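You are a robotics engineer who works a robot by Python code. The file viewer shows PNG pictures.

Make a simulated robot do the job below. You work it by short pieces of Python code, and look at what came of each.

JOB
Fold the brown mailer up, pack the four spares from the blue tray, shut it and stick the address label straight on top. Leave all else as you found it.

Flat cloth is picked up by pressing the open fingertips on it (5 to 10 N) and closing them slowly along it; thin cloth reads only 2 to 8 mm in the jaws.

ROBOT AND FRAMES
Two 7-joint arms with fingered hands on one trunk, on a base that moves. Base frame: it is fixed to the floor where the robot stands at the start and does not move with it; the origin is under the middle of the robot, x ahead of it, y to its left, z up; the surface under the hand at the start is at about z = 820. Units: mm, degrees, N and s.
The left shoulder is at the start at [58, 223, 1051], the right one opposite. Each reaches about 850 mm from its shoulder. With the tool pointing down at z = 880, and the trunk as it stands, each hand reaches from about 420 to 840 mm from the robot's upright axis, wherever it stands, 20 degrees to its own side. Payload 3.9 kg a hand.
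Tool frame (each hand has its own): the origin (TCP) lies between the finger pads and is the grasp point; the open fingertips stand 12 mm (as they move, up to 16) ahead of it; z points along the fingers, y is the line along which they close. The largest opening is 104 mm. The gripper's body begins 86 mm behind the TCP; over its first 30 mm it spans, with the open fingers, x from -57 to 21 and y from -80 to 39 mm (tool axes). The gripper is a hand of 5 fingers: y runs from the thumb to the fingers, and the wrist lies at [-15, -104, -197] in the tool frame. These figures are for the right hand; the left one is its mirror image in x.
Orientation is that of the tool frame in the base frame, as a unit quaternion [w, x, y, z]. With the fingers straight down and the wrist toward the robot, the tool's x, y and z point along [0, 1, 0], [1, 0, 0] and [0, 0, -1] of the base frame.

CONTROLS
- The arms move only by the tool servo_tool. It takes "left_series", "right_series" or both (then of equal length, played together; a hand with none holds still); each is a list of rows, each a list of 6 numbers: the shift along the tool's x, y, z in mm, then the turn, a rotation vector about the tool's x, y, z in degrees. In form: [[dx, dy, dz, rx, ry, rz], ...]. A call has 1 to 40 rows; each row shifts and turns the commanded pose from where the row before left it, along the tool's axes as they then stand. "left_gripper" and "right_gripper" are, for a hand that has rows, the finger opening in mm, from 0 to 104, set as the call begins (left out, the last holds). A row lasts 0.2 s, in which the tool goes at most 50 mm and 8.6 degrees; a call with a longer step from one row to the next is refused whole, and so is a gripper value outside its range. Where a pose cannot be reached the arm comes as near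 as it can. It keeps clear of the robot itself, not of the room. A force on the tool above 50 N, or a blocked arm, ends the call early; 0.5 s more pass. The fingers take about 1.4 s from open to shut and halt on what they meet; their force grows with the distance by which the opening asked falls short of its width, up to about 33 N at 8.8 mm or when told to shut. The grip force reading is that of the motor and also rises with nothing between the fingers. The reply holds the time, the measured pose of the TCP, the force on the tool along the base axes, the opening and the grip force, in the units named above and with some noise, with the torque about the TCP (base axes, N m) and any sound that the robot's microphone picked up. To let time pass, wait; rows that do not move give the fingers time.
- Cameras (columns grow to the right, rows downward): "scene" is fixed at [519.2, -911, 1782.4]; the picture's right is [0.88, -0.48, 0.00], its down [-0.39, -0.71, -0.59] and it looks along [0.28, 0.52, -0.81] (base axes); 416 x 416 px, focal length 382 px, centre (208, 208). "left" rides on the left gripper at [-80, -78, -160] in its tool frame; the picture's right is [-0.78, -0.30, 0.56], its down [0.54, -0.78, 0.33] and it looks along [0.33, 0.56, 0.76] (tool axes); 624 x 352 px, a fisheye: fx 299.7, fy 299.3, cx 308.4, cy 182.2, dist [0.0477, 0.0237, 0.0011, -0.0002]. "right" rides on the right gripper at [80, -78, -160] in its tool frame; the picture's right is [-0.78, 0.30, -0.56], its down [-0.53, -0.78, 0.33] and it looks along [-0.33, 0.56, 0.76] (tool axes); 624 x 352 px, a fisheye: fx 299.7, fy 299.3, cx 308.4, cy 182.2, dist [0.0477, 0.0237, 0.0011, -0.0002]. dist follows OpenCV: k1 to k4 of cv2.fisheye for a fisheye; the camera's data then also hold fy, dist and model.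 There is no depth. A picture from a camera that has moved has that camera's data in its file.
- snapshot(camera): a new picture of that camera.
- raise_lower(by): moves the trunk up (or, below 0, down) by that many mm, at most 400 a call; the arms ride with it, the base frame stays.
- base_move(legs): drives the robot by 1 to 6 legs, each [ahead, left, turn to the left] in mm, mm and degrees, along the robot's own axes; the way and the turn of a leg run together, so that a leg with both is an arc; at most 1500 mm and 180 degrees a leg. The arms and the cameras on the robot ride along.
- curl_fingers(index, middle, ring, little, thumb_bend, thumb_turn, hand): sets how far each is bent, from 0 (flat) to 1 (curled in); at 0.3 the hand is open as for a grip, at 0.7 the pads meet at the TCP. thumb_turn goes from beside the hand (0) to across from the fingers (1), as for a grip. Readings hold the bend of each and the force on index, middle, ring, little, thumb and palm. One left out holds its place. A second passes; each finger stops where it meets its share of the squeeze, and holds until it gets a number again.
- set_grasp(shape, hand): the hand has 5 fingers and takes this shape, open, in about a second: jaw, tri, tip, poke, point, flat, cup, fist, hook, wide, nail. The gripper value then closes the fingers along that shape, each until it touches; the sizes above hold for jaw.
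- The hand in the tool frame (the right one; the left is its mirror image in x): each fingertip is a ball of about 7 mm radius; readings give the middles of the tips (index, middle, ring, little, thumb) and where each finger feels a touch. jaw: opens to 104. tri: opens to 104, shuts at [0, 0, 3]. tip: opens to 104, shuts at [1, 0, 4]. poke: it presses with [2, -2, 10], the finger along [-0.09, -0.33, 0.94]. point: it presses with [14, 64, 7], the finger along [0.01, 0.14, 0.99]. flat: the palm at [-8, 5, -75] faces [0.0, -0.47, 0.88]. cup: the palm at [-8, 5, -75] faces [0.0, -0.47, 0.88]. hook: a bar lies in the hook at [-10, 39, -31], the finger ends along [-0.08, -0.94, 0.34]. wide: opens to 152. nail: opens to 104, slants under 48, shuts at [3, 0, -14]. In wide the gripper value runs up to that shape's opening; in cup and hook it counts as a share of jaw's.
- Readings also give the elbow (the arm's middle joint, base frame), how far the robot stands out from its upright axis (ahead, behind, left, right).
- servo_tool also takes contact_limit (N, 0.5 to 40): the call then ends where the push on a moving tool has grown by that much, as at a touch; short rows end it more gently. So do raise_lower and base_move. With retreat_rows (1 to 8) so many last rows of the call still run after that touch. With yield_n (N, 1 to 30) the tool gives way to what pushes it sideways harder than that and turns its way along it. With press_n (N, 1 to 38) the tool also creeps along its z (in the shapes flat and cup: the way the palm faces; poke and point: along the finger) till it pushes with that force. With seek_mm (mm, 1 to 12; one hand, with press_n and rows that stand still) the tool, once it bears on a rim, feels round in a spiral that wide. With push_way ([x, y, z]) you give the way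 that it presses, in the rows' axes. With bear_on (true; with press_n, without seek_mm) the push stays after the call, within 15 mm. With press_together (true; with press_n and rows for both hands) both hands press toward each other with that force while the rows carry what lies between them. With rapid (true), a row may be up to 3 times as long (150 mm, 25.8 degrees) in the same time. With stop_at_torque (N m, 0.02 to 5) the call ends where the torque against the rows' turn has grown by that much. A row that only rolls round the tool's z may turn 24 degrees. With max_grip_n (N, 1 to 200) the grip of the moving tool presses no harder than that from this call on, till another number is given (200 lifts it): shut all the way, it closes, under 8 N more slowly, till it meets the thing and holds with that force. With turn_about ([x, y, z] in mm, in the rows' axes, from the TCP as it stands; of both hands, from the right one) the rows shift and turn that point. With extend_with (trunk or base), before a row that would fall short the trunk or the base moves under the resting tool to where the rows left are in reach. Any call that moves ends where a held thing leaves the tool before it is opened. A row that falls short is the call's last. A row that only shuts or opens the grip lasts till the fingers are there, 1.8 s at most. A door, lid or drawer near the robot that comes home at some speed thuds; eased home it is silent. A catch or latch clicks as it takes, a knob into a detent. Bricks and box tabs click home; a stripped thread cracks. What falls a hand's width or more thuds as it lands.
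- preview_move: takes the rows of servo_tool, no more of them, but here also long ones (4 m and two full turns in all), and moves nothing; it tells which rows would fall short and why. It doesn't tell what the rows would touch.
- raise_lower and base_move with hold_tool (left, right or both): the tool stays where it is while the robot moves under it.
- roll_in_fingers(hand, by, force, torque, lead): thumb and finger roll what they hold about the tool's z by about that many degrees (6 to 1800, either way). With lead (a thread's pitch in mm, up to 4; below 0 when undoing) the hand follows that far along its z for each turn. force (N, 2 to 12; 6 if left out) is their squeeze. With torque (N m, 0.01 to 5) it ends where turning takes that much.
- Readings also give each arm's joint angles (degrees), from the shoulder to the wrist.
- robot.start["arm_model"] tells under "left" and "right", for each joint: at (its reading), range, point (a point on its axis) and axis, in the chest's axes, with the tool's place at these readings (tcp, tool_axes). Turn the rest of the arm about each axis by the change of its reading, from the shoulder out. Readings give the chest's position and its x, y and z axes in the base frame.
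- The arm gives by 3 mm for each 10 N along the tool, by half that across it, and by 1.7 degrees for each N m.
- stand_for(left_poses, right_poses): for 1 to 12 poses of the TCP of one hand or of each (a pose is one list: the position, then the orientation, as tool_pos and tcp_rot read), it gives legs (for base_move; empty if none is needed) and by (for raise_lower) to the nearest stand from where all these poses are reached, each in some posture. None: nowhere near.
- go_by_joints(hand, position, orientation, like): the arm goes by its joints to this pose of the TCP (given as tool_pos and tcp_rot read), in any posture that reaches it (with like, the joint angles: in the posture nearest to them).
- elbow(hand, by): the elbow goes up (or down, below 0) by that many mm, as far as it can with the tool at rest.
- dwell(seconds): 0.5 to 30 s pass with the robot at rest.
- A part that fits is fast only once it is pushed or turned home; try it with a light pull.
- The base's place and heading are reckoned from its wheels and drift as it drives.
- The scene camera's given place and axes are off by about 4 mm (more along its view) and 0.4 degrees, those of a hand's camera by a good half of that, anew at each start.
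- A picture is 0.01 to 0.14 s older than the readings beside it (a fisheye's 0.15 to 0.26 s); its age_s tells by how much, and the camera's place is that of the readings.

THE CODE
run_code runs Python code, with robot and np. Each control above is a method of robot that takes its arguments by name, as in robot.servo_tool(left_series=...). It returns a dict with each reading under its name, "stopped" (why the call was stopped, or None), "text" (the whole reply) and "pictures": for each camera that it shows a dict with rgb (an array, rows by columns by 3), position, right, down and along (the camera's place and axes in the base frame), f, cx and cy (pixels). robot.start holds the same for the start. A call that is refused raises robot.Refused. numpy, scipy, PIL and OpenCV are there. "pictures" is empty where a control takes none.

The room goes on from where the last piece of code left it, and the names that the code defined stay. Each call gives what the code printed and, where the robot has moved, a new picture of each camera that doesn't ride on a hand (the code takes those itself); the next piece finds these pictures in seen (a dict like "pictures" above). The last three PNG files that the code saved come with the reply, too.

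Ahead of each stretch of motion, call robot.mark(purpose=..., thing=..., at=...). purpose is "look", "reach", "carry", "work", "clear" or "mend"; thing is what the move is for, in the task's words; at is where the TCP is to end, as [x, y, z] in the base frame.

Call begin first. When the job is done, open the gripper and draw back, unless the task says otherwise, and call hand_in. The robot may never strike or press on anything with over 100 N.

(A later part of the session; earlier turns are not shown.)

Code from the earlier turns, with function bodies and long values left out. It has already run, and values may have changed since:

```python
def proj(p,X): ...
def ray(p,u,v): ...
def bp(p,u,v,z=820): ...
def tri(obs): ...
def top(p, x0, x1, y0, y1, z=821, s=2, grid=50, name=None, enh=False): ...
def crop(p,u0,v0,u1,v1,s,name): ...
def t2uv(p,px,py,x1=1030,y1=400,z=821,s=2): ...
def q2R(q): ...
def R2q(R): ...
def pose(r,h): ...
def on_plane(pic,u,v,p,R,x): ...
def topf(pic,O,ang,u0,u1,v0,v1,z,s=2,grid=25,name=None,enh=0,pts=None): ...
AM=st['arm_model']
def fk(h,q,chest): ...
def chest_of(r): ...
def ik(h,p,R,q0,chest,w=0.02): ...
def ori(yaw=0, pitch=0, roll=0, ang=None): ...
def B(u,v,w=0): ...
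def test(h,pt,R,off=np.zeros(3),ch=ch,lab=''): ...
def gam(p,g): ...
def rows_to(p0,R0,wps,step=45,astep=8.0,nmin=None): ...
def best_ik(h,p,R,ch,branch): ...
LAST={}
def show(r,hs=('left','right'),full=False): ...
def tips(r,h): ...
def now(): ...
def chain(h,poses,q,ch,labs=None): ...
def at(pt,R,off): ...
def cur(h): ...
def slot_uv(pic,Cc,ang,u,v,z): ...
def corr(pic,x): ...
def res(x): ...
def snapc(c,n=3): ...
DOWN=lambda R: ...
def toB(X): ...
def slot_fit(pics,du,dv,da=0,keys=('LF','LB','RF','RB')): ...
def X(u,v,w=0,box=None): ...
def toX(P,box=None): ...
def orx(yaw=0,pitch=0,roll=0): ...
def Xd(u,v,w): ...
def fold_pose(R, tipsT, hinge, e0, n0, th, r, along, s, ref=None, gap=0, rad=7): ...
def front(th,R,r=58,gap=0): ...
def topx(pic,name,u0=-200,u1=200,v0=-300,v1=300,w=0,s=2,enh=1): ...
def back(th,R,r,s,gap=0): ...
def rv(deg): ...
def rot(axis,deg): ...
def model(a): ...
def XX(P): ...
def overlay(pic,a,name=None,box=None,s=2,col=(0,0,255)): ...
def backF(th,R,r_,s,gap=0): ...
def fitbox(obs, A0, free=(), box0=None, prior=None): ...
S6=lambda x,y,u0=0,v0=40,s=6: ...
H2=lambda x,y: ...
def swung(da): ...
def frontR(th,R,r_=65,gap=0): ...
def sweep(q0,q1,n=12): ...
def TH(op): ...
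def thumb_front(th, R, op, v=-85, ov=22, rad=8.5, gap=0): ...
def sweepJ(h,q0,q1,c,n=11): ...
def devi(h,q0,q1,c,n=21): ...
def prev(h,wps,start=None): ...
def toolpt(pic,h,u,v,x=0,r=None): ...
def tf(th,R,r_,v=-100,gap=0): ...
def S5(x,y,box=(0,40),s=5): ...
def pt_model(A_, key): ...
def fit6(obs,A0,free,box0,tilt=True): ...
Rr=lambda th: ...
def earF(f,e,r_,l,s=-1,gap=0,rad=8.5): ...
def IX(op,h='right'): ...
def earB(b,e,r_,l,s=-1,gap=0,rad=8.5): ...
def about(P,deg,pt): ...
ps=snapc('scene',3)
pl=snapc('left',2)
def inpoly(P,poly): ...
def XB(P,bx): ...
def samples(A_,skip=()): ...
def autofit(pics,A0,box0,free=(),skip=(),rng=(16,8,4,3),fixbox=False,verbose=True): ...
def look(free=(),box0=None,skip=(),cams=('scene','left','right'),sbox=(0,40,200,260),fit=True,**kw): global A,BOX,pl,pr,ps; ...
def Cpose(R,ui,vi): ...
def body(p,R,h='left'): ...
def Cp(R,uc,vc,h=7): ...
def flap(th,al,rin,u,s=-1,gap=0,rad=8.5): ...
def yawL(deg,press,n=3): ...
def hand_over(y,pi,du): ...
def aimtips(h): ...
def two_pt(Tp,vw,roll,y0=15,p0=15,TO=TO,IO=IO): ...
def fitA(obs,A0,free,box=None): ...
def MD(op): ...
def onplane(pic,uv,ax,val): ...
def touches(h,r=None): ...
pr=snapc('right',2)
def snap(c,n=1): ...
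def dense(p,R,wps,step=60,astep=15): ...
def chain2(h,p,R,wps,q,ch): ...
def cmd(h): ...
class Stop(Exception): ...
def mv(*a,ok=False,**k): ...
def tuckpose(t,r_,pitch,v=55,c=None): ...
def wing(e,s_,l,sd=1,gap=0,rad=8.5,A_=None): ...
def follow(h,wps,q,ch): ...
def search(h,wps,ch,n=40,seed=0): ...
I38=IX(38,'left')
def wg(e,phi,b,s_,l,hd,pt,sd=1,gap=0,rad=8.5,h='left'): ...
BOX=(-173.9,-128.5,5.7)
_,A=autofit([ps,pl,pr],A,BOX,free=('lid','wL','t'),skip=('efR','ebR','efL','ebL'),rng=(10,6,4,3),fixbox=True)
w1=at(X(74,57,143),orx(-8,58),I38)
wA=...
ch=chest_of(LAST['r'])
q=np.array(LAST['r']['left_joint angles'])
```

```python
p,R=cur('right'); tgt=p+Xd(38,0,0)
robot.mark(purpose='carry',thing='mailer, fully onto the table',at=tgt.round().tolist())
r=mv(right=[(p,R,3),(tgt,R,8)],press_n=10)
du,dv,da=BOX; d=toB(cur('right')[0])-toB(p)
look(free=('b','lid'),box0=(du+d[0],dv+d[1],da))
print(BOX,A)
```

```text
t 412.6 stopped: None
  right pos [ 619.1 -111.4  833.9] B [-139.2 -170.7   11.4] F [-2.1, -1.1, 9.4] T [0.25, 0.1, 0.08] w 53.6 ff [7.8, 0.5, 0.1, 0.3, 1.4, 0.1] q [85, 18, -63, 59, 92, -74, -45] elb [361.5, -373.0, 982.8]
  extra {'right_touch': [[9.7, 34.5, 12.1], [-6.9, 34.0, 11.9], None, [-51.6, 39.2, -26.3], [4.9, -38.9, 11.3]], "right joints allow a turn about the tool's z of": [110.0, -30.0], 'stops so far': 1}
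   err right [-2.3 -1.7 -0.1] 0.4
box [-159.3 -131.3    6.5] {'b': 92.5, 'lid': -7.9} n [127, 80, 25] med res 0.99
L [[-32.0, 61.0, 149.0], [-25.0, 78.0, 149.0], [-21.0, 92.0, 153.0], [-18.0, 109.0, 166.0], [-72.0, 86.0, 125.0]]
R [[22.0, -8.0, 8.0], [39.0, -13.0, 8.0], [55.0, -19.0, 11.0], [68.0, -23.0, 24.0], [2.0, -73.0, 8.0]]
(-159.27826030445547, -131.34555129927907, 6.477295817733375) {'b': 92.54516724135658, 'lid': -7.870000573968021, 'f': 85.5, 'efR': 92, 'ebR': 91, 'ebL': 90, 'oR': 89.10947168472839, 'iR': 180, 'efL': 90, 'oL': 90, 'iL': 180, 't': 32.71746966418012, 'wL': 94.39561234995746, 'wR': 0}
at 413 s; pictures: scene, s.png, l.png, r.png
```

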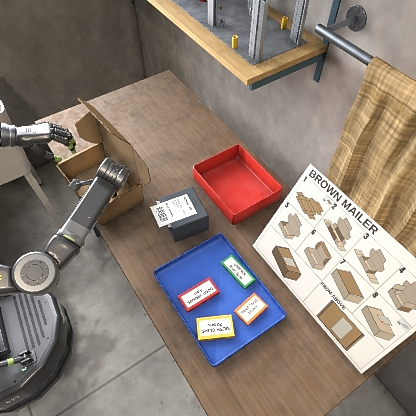

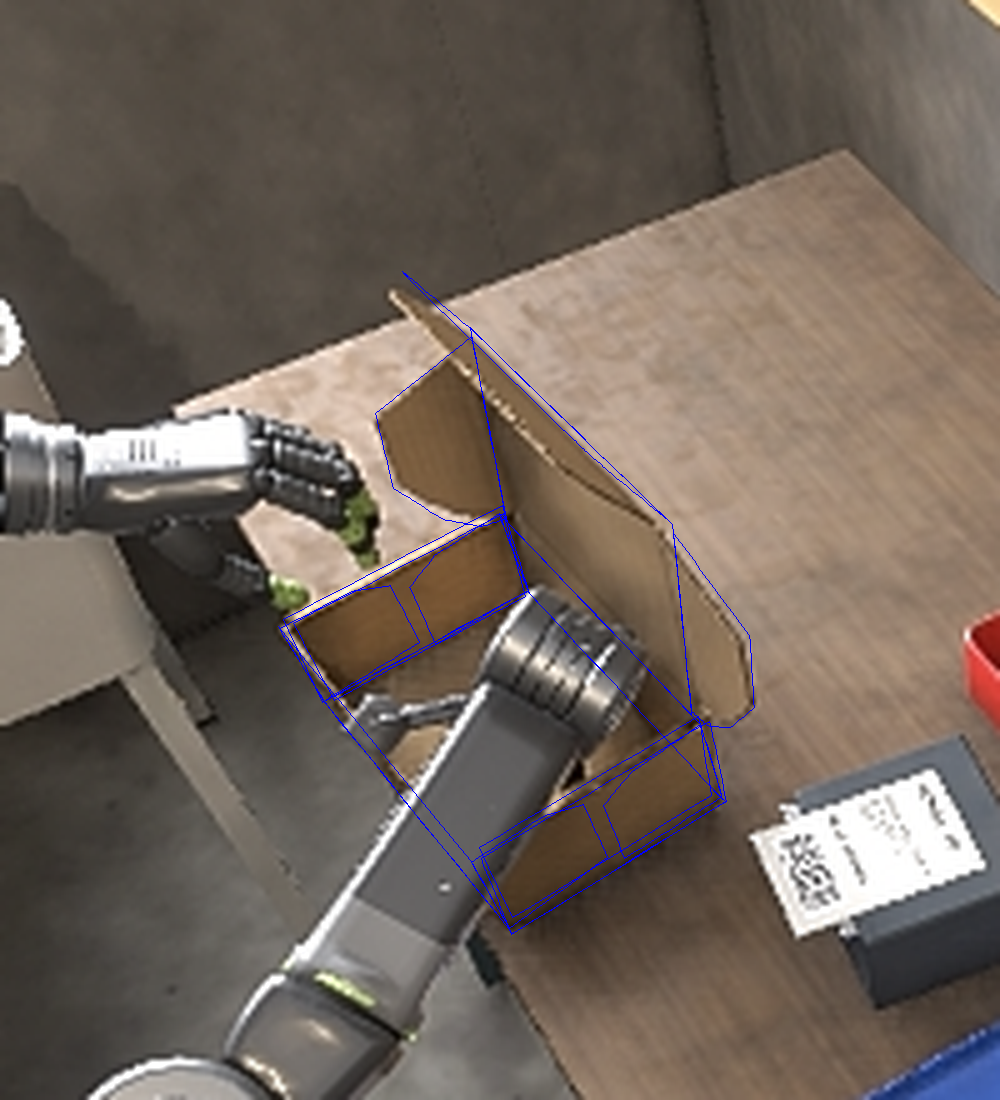

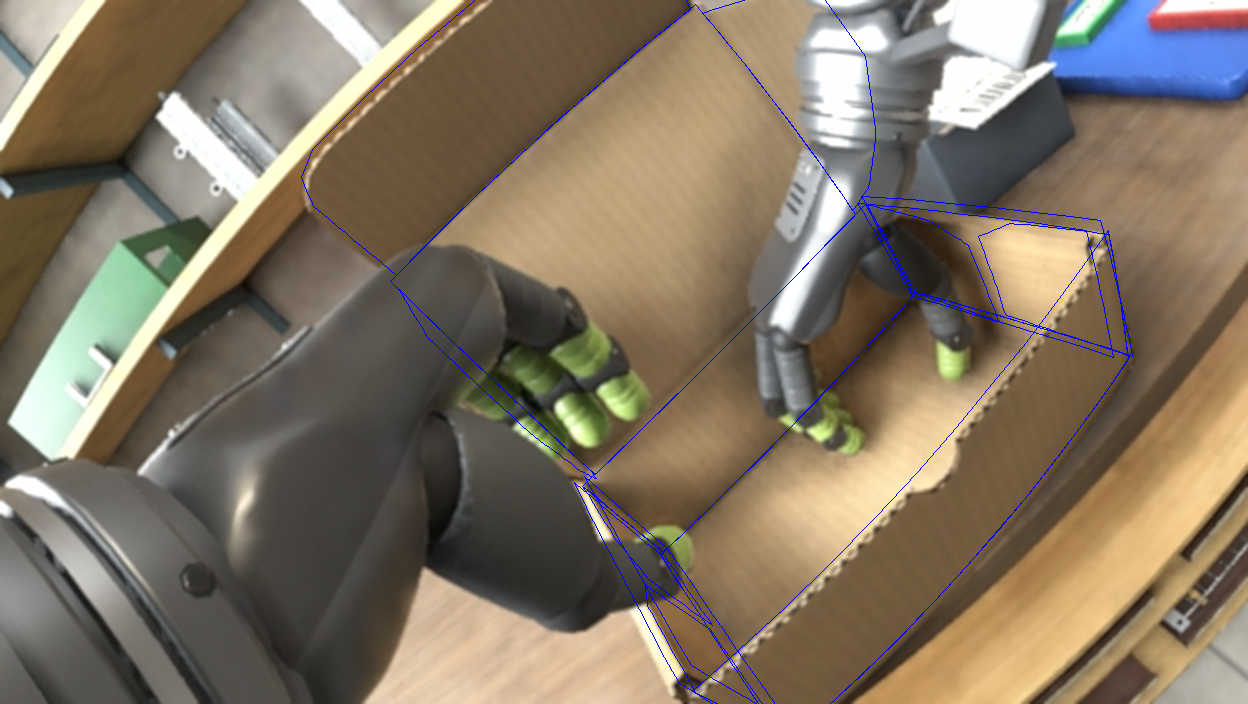

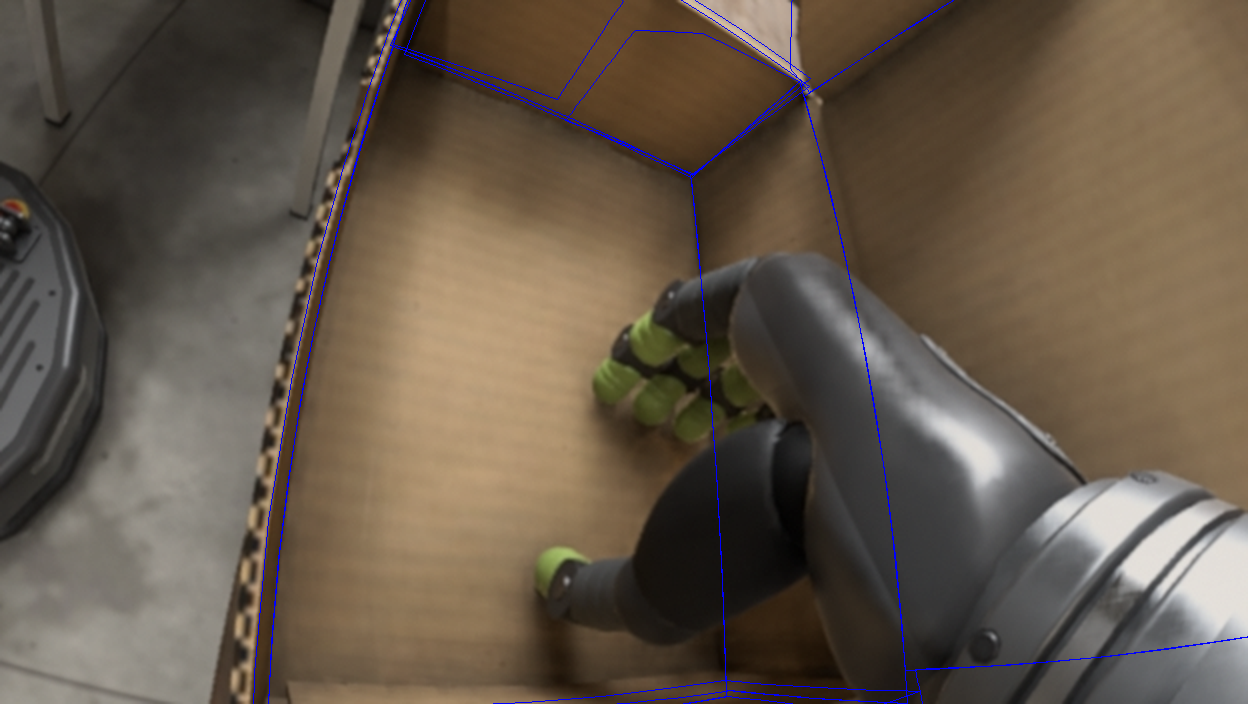

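```python
A.update(b=87,lid=1.5)
look(free=('b','lid','f'))
print(BOX,A)
BOX0=BOX
a=np.radians(BOX[2]); BOX=(BOX[0]+14*np.cos(a),BOX[1]+14*np.sin(a),BOX[2]+0.5)
ch=chest_of(LAST['r'])
wL=[(X(-40,55,125),orx(-40,12)),(X(-22,44,90),orx(-53,0)),(X(-18,42,15),orx(-55,-0.5))]
print('left'); qL=chain2('left',*cur('left'),wL,np.array(LAST['r']['left_joint angles']),ch)
def ri(u,v,w,hd,pt): return at(X(u,v,w),orx(hd,pt),IX(38,'right'))
wR=[(X(13,-42,15),orx(68,-0.5)),(X(-5,-42,50),orx(66,0)),(X(-10,-55,108),orx(60,0)),(X(0,-125,128),orx(45,0)),(X(10,-190,140),orx(30,2)),(X(62,-212,146),orx(14,4)),ri(98,-168,146,12,4),
 ri(75,-167,146,13,4),ri(42,-159,141,18,7),ri(33,-142,142,25,13),ri(26,-107,145,35,28),ri(15,-96,131,34,36),ri(36,-70,140,23,51),ri(74,-57,143,9,58)]
print('right'); qR=chain2('right',*cur('right'),wR,np.array(LAST['r']['right_joint angles']),ch)
print(AM['right']['range'])
BOX=BOX0
```

```text
box [-158.6 -131.1    6.6] {'b': 83.5, 'lid': 8.8, 'f': 84.9} n [139, 83, 24] med res 0.83
L [[-32.0, 61.0, 149.0], [-25.0, 78.0, 149.0], [-21.0, 92.0, 153.0], [-18.0, 109.0, 166.0], [-73.0, 86.0, 125.0]]
R [[21.0, -8.0, 8.0], [38.0, -13.0, 8.0], [54.0, -19.0, 11.0], [67.0, -23.0, 24.0], [1.0, -73.0, 8.0]]
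(-158.57981705255924, -131.14873733292632, 6.571070760206017) {'b': 83.52897557729887, 'lid': 8.797613510447658, 'f': 84.89473227646968, 'efR': 92, 'ebR': 91, 'ebL': 90, 'oR': 89.10947168472839, 'iR': 180, 'efL': 90, 'oL': 90, 'iL': 180, 't': 32.71746966418012, 'wL': 94.39561234995746, 'wR': 0}
left
0 [559. -25. 948.] [ 96  35 -74 107  58 -68  46] 0.0 0.0 elb [ 328.  326. 1044.] wr [ 440.   55. 1119.]
1 [579. -32. 912.] [ 95  28 -74  89  74 -69  20] 0.0 0.0 elb [ 346.  292. 1039.] wr [ 510.   47. 1110.]
2 [584. -34. 838.] [ 89  28 -77  88  70 -62  17] 0.0 0.0 elb [ 342.  292. 1002.] wr [ 518.   47. 1036.]
right
0 [ 632. -109.  838.] [ 87  14 -63  51  93 -75 -49] 0.0 0.0 elb [ 365. -356.  992.] wr [ 629. -213. 1036.]
1 [ 614. -113.  872.] [ 88  19 -62  61  92 -76 -41] 0.0 0.0 elb [ 361. -380. 1000.] wr [ 607. -218. 1070.]
2 [ 612. -127.  930.] [ 93  21 -61  65  92 -79 -32] 0.0 0.0 elb [ 360. -395. 1027.] wr [ 594. -231. 1128.]
3 [ 636. -193.  950.] [ 94  28 -61  66  88 -78 -22] 0.0 0.0 elb [ 347. -430. 1039.] wr [ 592. -289. 1148.]
4 [ 660. -254.  962.] [ 95  34 -61  66  84 -75 -13] 0.0 0.0 elb [ 332. -459. 1043.] wr [ 587. -340. 1156.]
5 [ 715. -265.  968.] [ 98  28 -64  55  75 -69  -2] 0.0 0.0 elb [ 348. -429. 1057.] wr [ 616. -331. 1158.]
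6 [ 720. -230.  971.] [ 99  24 -65  54  72 -69   4] 0.0 0.0 elb [ 356. -409. 1062.] wr [ 618. -292. 1160.]
7 [ 697. -234.  971.] [ 98  29 -65  63  72 -70   7] 0.0 0.0 elb [ 346. -432. 1055.] wr [ 597. -298. 1160.]
8 [ 665. -235.  964.] [ 94  36 -63  76  74 -68   7] 0.0 0.0 elb [ 326. -468. 1038.] wr [ 562. -313. 1147.]
9 [ 655. -223.  963.] [ 90  39 -60  81  77 -62   1] 0.0 0.0 elb [ 315. -483. 1021.] wr [ 547. -323. 1131.]
10 [ 645. -192.  959.] [ 80  42 -54  87  85 -47 -12] 0.0 0.0 elb [ 295. -497.  980.] wr [ 531. -338. 1084.]
11 [ 633. -182.  941.] [ 72  45 -52  94  81 -35  -9] 0.0 0.0 elb [ 272. -511.  952.] wr [ 505. -337. 1040.]
12 [ 647. -147.  945.] [ 54  32 -36 101  41 -29  12] 0.0 0.0 elb [ 260. -457.  863.] wr [ 477. -286.  988.]
13 [ 680. -122.  946.] [ 45  11 -25  98   7 -32  17] 0.0 0.0 elb [ 254. -344.  803.] wr [ 478. -217.  962.]
[[-66.0, 170.0], [-23.0, 147.0], [-147.0, 147.0], [2.0, 144.0], [-164.0, 164.0], [-115.0, 115.0], [-172.0, 172.0]]
at 413 s; pictures: s.png, l.png, r.png
```

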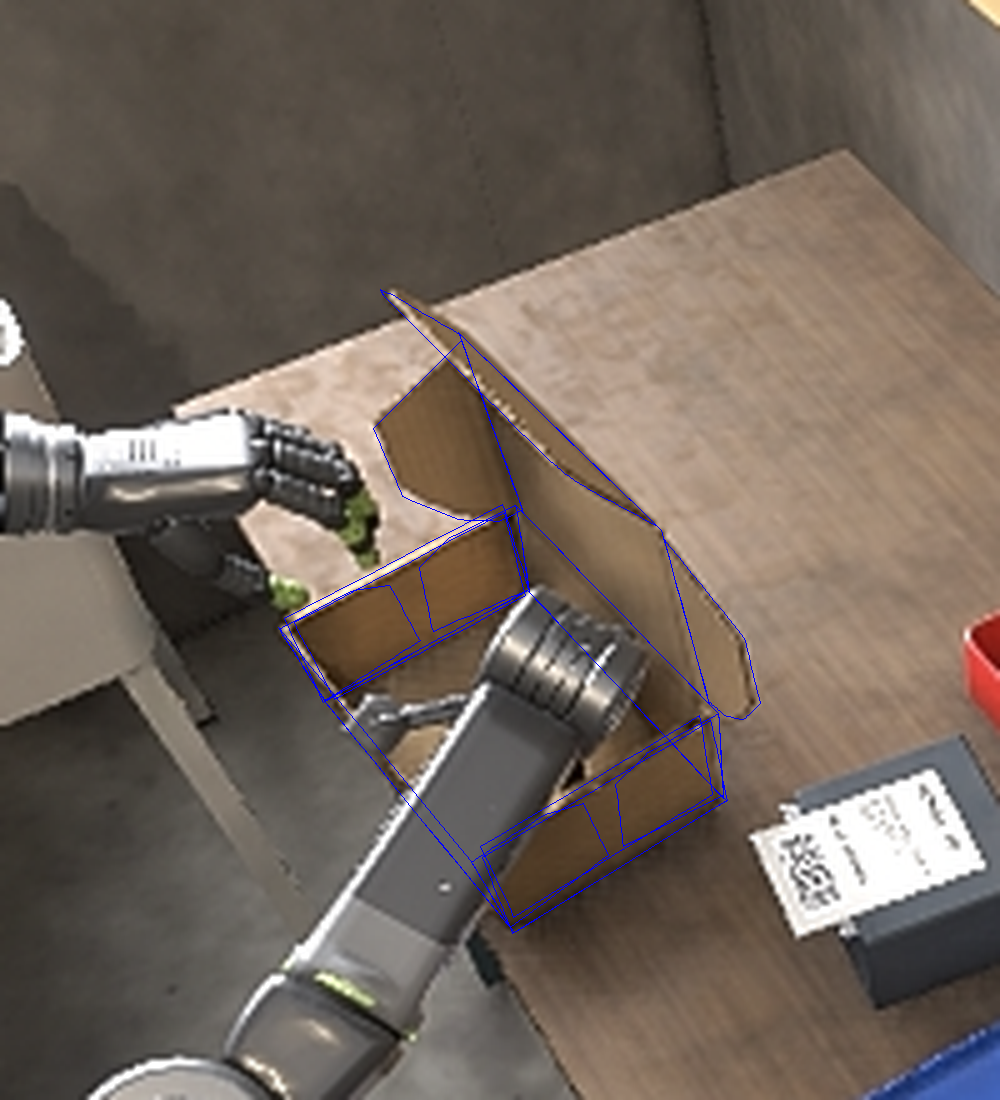

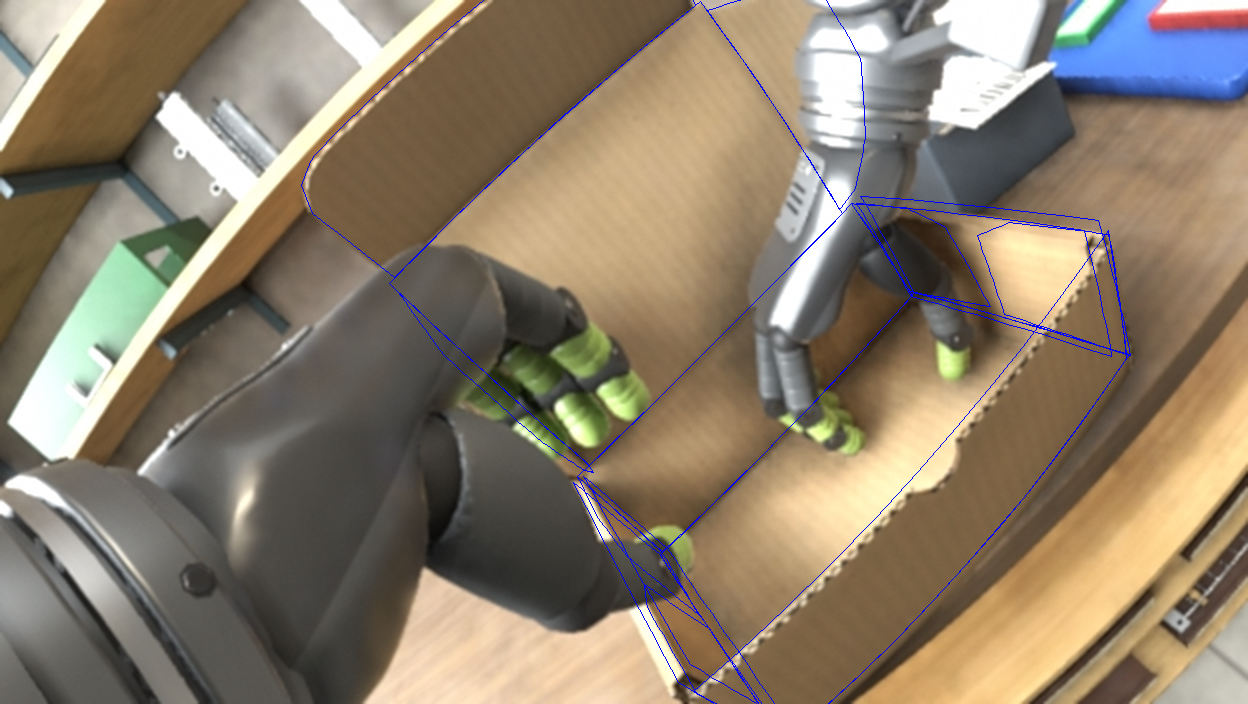

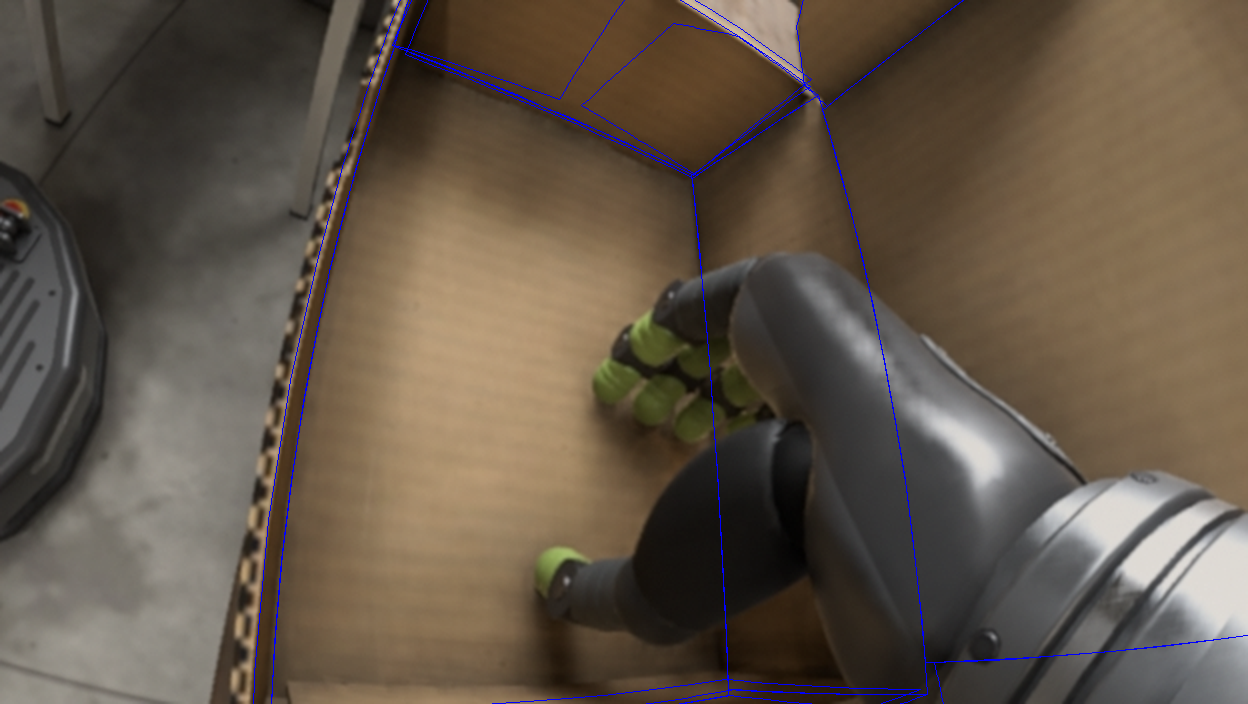

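```python
st0=cmd('right')
p,R=cur('right')
BOX0=BOX
w_push=[(p+[0,0,3.5],R,2),(p+[0,0,3.5]+Xd(14,0,0),R,4)]
a=np.radians(BOX[2]); BOX=(BOX[0]+14*np.cos(a),BOX[1]+14*np.sin(a),BOX[2]+0.3)
wR=w_push+[(X(2,-42,24),orx(67,0),2),(X(-6,-42,55),orx(66,0),1),(X(-10,-55,108),orx(60,0),2),(X(0,-125,128),orx(45,0),2),(X(10,-190,140),orx(30,2),2),(X(50,-215,146),orx(16,4),2)]
pl_,Rl_=cur('left')
wL=[(pl_,Rl_,11),(X(-48,50,132),orx(-40,12),3),(X(-25,29,98),orx(-54,0),3)]
robot.mark(purpose='reach',thing='right wing of the mailer, left hand to hold the base',at=wR[-1][0].round().tolist())
r=mv(left=wL,right=wR,start={'right':st0},left_gripper=56)
A.update(b=85,lid=7)
look(free=('b','lid','wL'))
print(BOX,A)
```

```text
cmd offset right [ 0.7  0.5 -4.5 -0.8  0.5 -0.2]
t 417.3 stopped: None
  left pos [579.2 -45.8 919.4] B [-173.2 -101.9   96.9] F [-0.2, -0.5, 0.1] T [-0.01, -0.03, 0.02] w 55.7 ff [0.1, 0.0, 0.0, 0.0, 0.0, 0.0] q [99, 27, -77, 89, 77, -68, 20] elb [352.6, 285.2, 1052.7]
  right pos [ 701.9 -269.9  967.9] B [ -70.8 -335.9  145.4] F [-0.7, -0.3, -0.3] T [-0.03, 0.0, -0.01] w 56.8 ff [0.0, 0.1, 0.0, 0.0, 0.0, 0.0] q [98, 32, -62, 62, 76, -70, -1] elb [337.5, -448.7, 1052.4]
  extra {"left joints allow a turn about the tool's z of": [90.0, -140.0], "right joints allow a turn about the tool's z of": [110.0, -40.0], 'stops so far': 1}
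   err left [-0.4  1.9 -1.1] 0.3
   err right [-1.6  0.9 -0.6] 0.6
box [-147.9 -131.2    8.3] {'b': 102.5, 'lid': -21.1, 'wL': 96.7} n [86, 69, 38] med res 0.7
L [[-6.0, 0.0, 94.0], [8.0, 10.0, 93.0], [22.0, 18.0, 97.0], [36.0, 25.0, 109.0], [-41.0, 63.0, 94.0]]
R [[79.0, -199.0, 144.0], [84.0, -216.0, 145.0], [88.0, -232.0, 148.0], [94.0, -246.0, 160.0], [13.0, -223.0, 139.0]]
(-147.9490268388114, -131.16903523857584, 8.261645245902708) {'b': 102.52533900744184, 'lid': -21.06235343252045, 'f': 84.89473227646968, 'efR': 92, 'ebR': 91, 'ebL': 90, 'oR': 89.10947168472839, 'iR': 180, 'efL': 90, 'oL': 90, 'iL': 180, 't': 32.71746966418012, 'wL': 96.7024542136892, 'wR': 0}
at 417 s; pictures: scene, s.png, l.png, r.png
```

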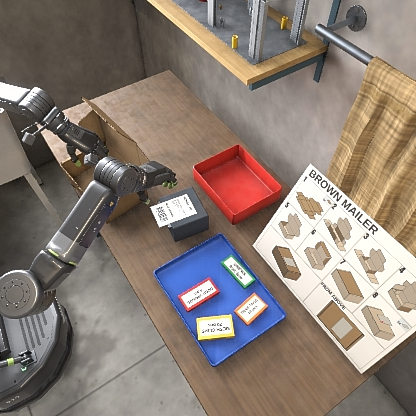

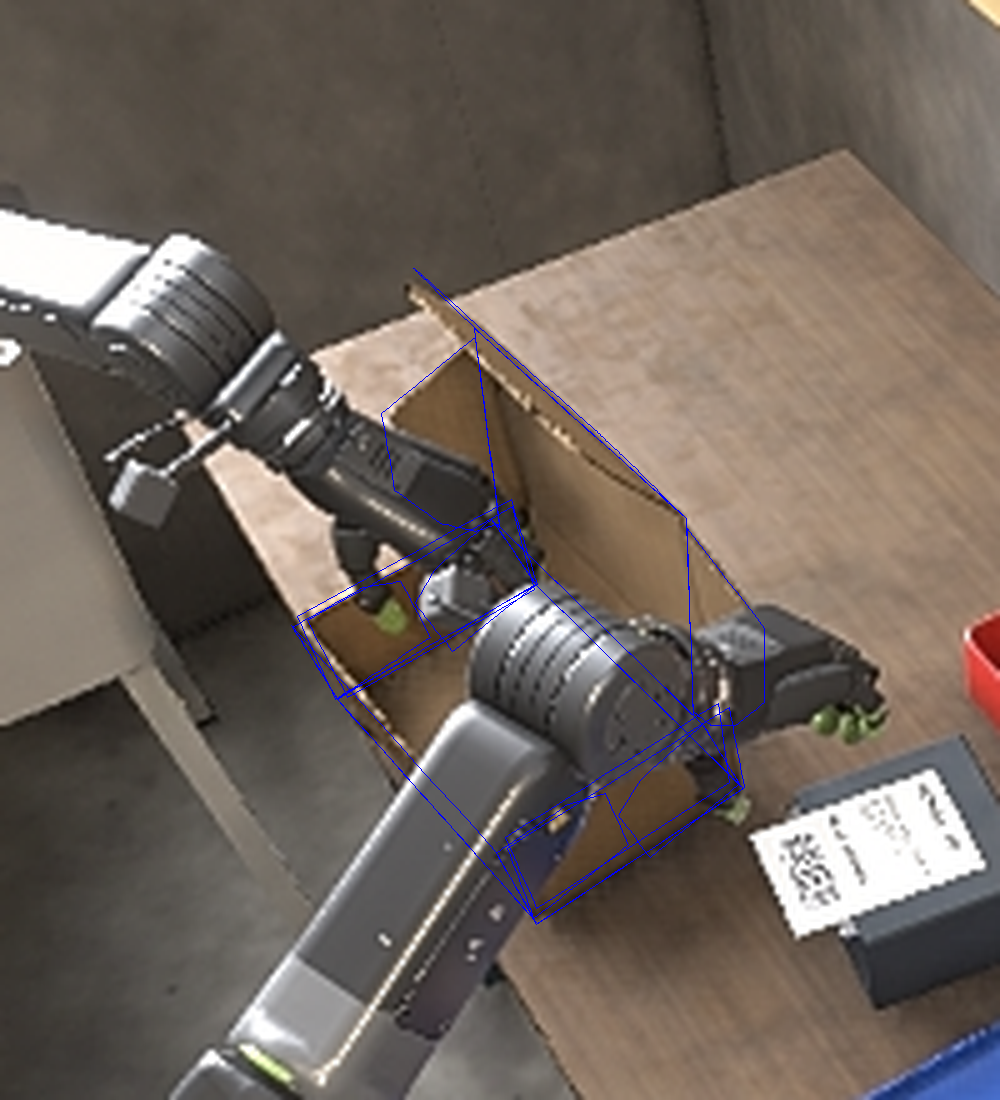

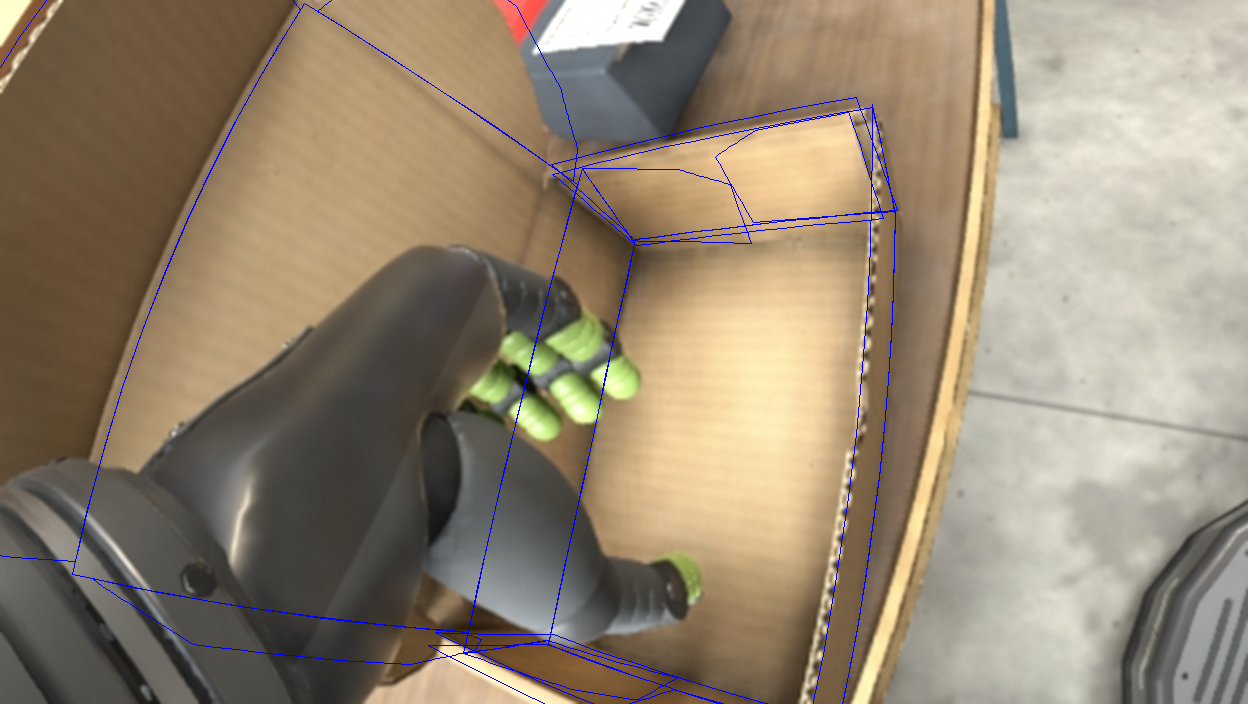

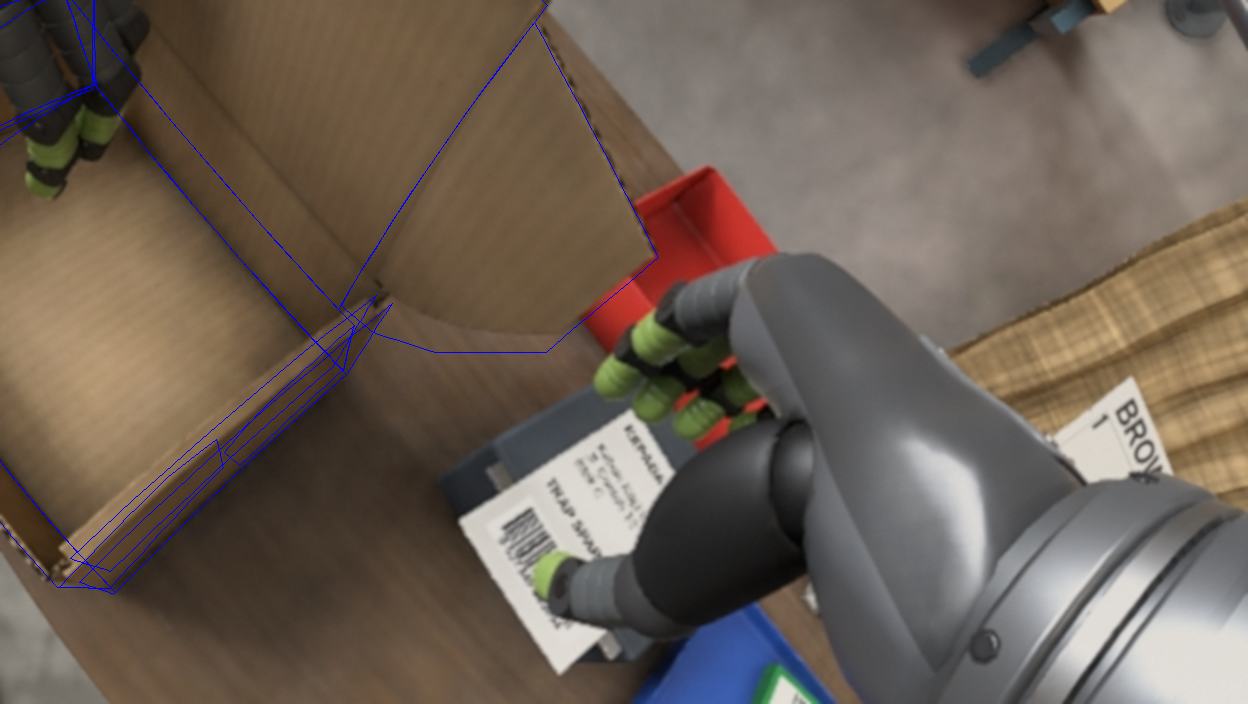

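```python
labR1=pr; labL1=pl
A.update(b=85,lid=6,wL=94.4,wR=0)
BOX,A=autofit([ps,pl,pr],A,(-147,-131,7.5),free=('lid',),rng=(8,5,3,3))
BOX,A=autofit([ps,pl,pr],A,BOX,free=('b','lid','wR'),rng=(4,3,3))
overlay(ps,A,'s.png',(0,40,200,260),5); overlay(pl,A,'l.png',None,2); overlay(pr,A,'r.png',None,2)
print(BOX,A)
```

```text
box [-147.6 -131.     7.5] {'lid': 7.0} n [99, 80, 49] med res 1.08
box [-147.3 -131.6    7.8] {'b': 89.7, 'lid': 0.8, 'wR': -2.4} n [95, 73, 47] med res 0.89
(-147.2954513059426, -131.5691304017554, 7.846551133668407) {'b': 89.65692605610614, 'lid': 0.7651265505352349, 'f': 84.89473227646968, 'efR': 92, 'ebR': 91, 'ebL': 90, 'oR': 89.10947168472839, 'iR': 180, 'efL': 90, 'oL': 90, 'iL': 180, 't': 32.71746966418012, 'wL': 94.4, 'wR': -2.448257415239235}
at 417 s; pictures: s.png, l.png, r.png
```

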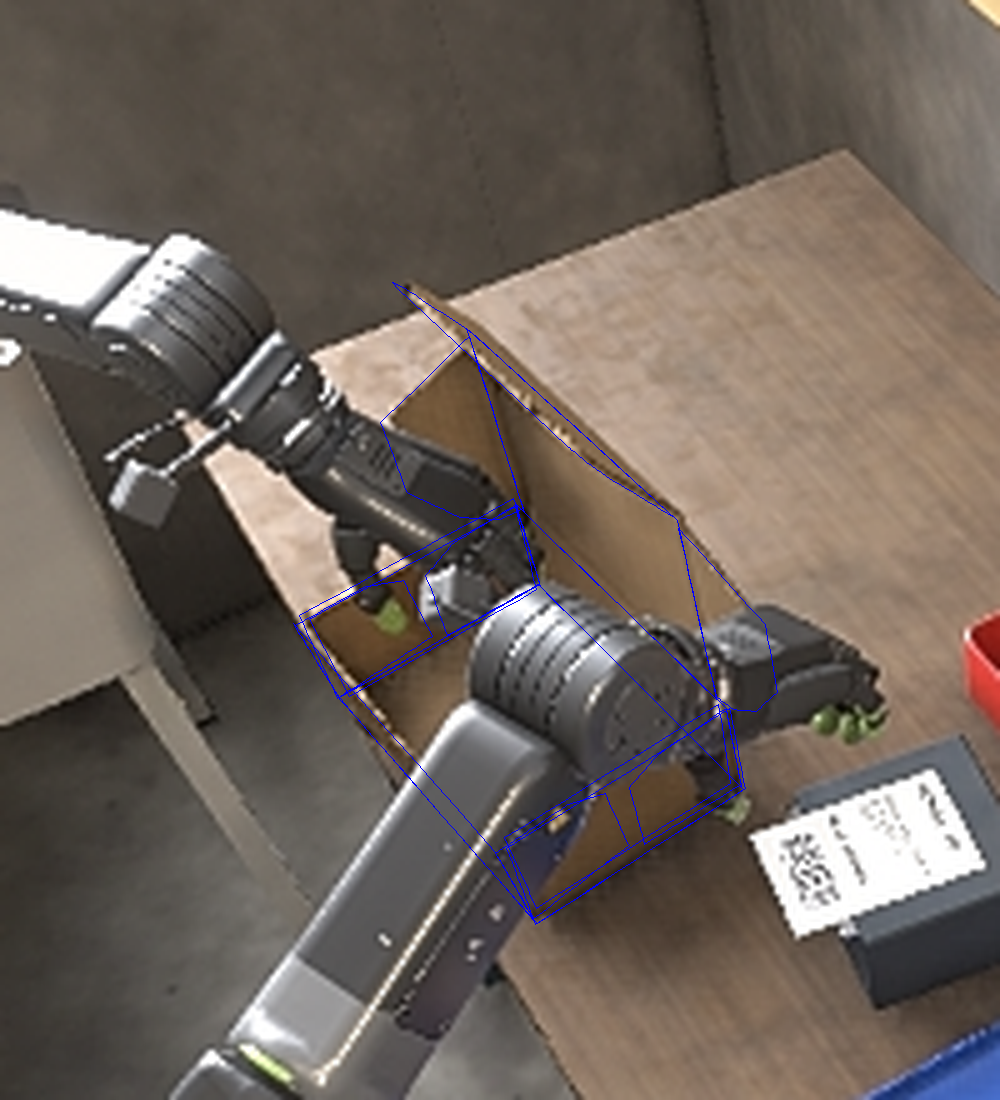

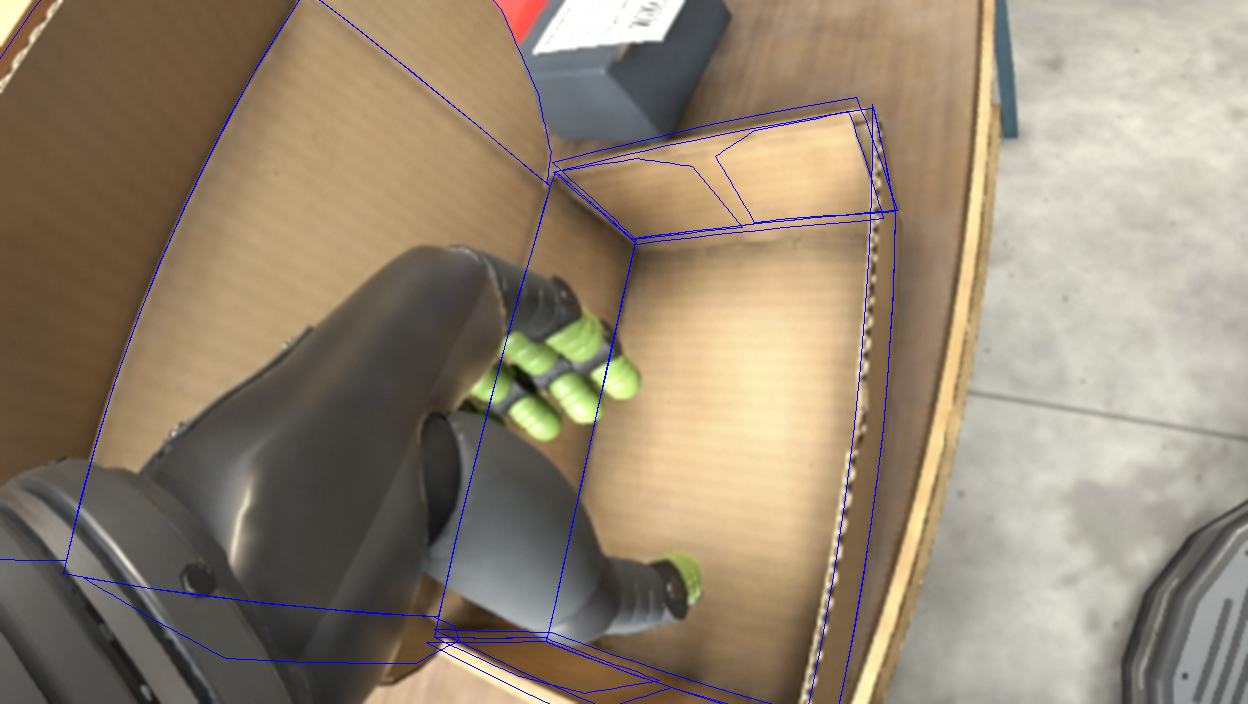

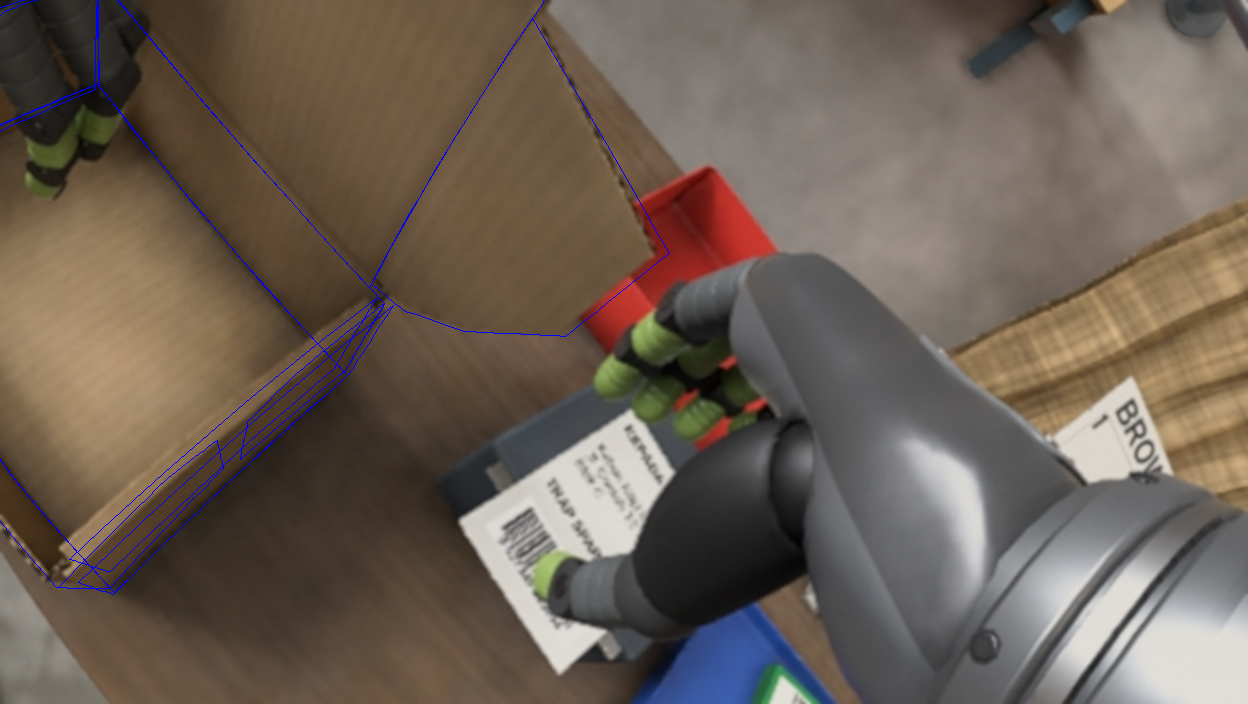

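```python
A.update(b=87,lid=3.5,wR=0)
wL=[(X(-22,31,55),orx(-55,-0.5),2),(X(-20,34,22),orx(-55,-0.5),2),(X(-20,34,14.5),orx(-55,-0.5),2)]
wR=[ri(98,-196,146,13,4)+(3,),ri(97,-167,146,12,4)+(3,)]
robot.mark(purpose='reach',thing='mailer base (hold) and right wing',at=wR[-1][0].round().tolist())
r=mv(left=wL,right=wR,right_gripper=38)
robot.mark(purpose='work',thing='hold the mailer base down',at=X(-20,34,12).round().tolist())
r=show(robot.servo_tool(left_series=[[0.]*6]*4,press_n=20,bear_on=True),('left',))
look(fit=False)
```

```text
t 419.6 stopped: None
  left pos [581.  -44.4 838.8] B [-171.3 -100.6   16.3] F [0.2, 0.4, -0.1] T [0.0, 0.02, -0.02] w 55.7 ff [0.1, 0.0, 0.0, 0.0, 0.0, 0.0] q [91, 28, -81, 90, 70, -61, 22] elb [347.3, 286.9, 1013.6]
  right pos [ 717.7 -231.5  973.1] B [ -51.6 -299.1  150.6] F [1.1, -0.4, -0.2] T [-0.01, 0.0, 0.0] w 36.7 ff [0.0, 0.0, 0.1, 0.0, 0.1, 0.0] q [99, 25, -64, 57, 72, -70, 4] elb [355.3, -416.4, 1060.2]
  extra {"left joints allow a turn about the tool's z of": [90.0, -150.0], "right joints allow a turn about the tool's z of": [90.0, -30.0], 'stops so far': 1}
   err left [0.5 0.  1.8] 0.2
   err right [-0.3 -1.3  2.4] 0.1
t 420.7 stopped: None
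  left pos [581.6 -44.7 834.8] B [-170.7 -101.    12.3] F [-0.7, -0.2, 18.9] T [-0.05, 0.17, 0.01] w 55.6 ff [9.5, 0.5, 0.1, 0.1, 9.8, 0.0] q [90, 28, -81, 89, 69, -60, 21] elb [344.8, 288.9, 1010.5]
  extra {'left_mean force': [0.08, 0.55, 10.27], 'left_still pressing with': 20, 'left_touch': [[-10.0, 36.6, 12.3], [6.3, 33.2, 12.0], None, None, [-3.5, -40.6, 10.7]], 'right_mean force': [-0.05, -0.01, 0.11], "left joints allow a turn about the tool's z of": [90.0, -150.0], 'stops so far': 1}
L [[-4.0, 2.0, 9.0], [10.0, 11.0, 8.0], [24.0, 19.0, 13.0], [38.0, 26.0, 24.0], [-40.0, 63.0, 8.0]]
R [[96.0, -168.0, 148.0], [99.0, -184.0, 149.0], [103.0, -201.0, 151.0], [108.0, -215.0, 164.0], [45.0, -184.0, 145.0]]
at 421 s; pictures: scene, s.png, l.png, r.png
```

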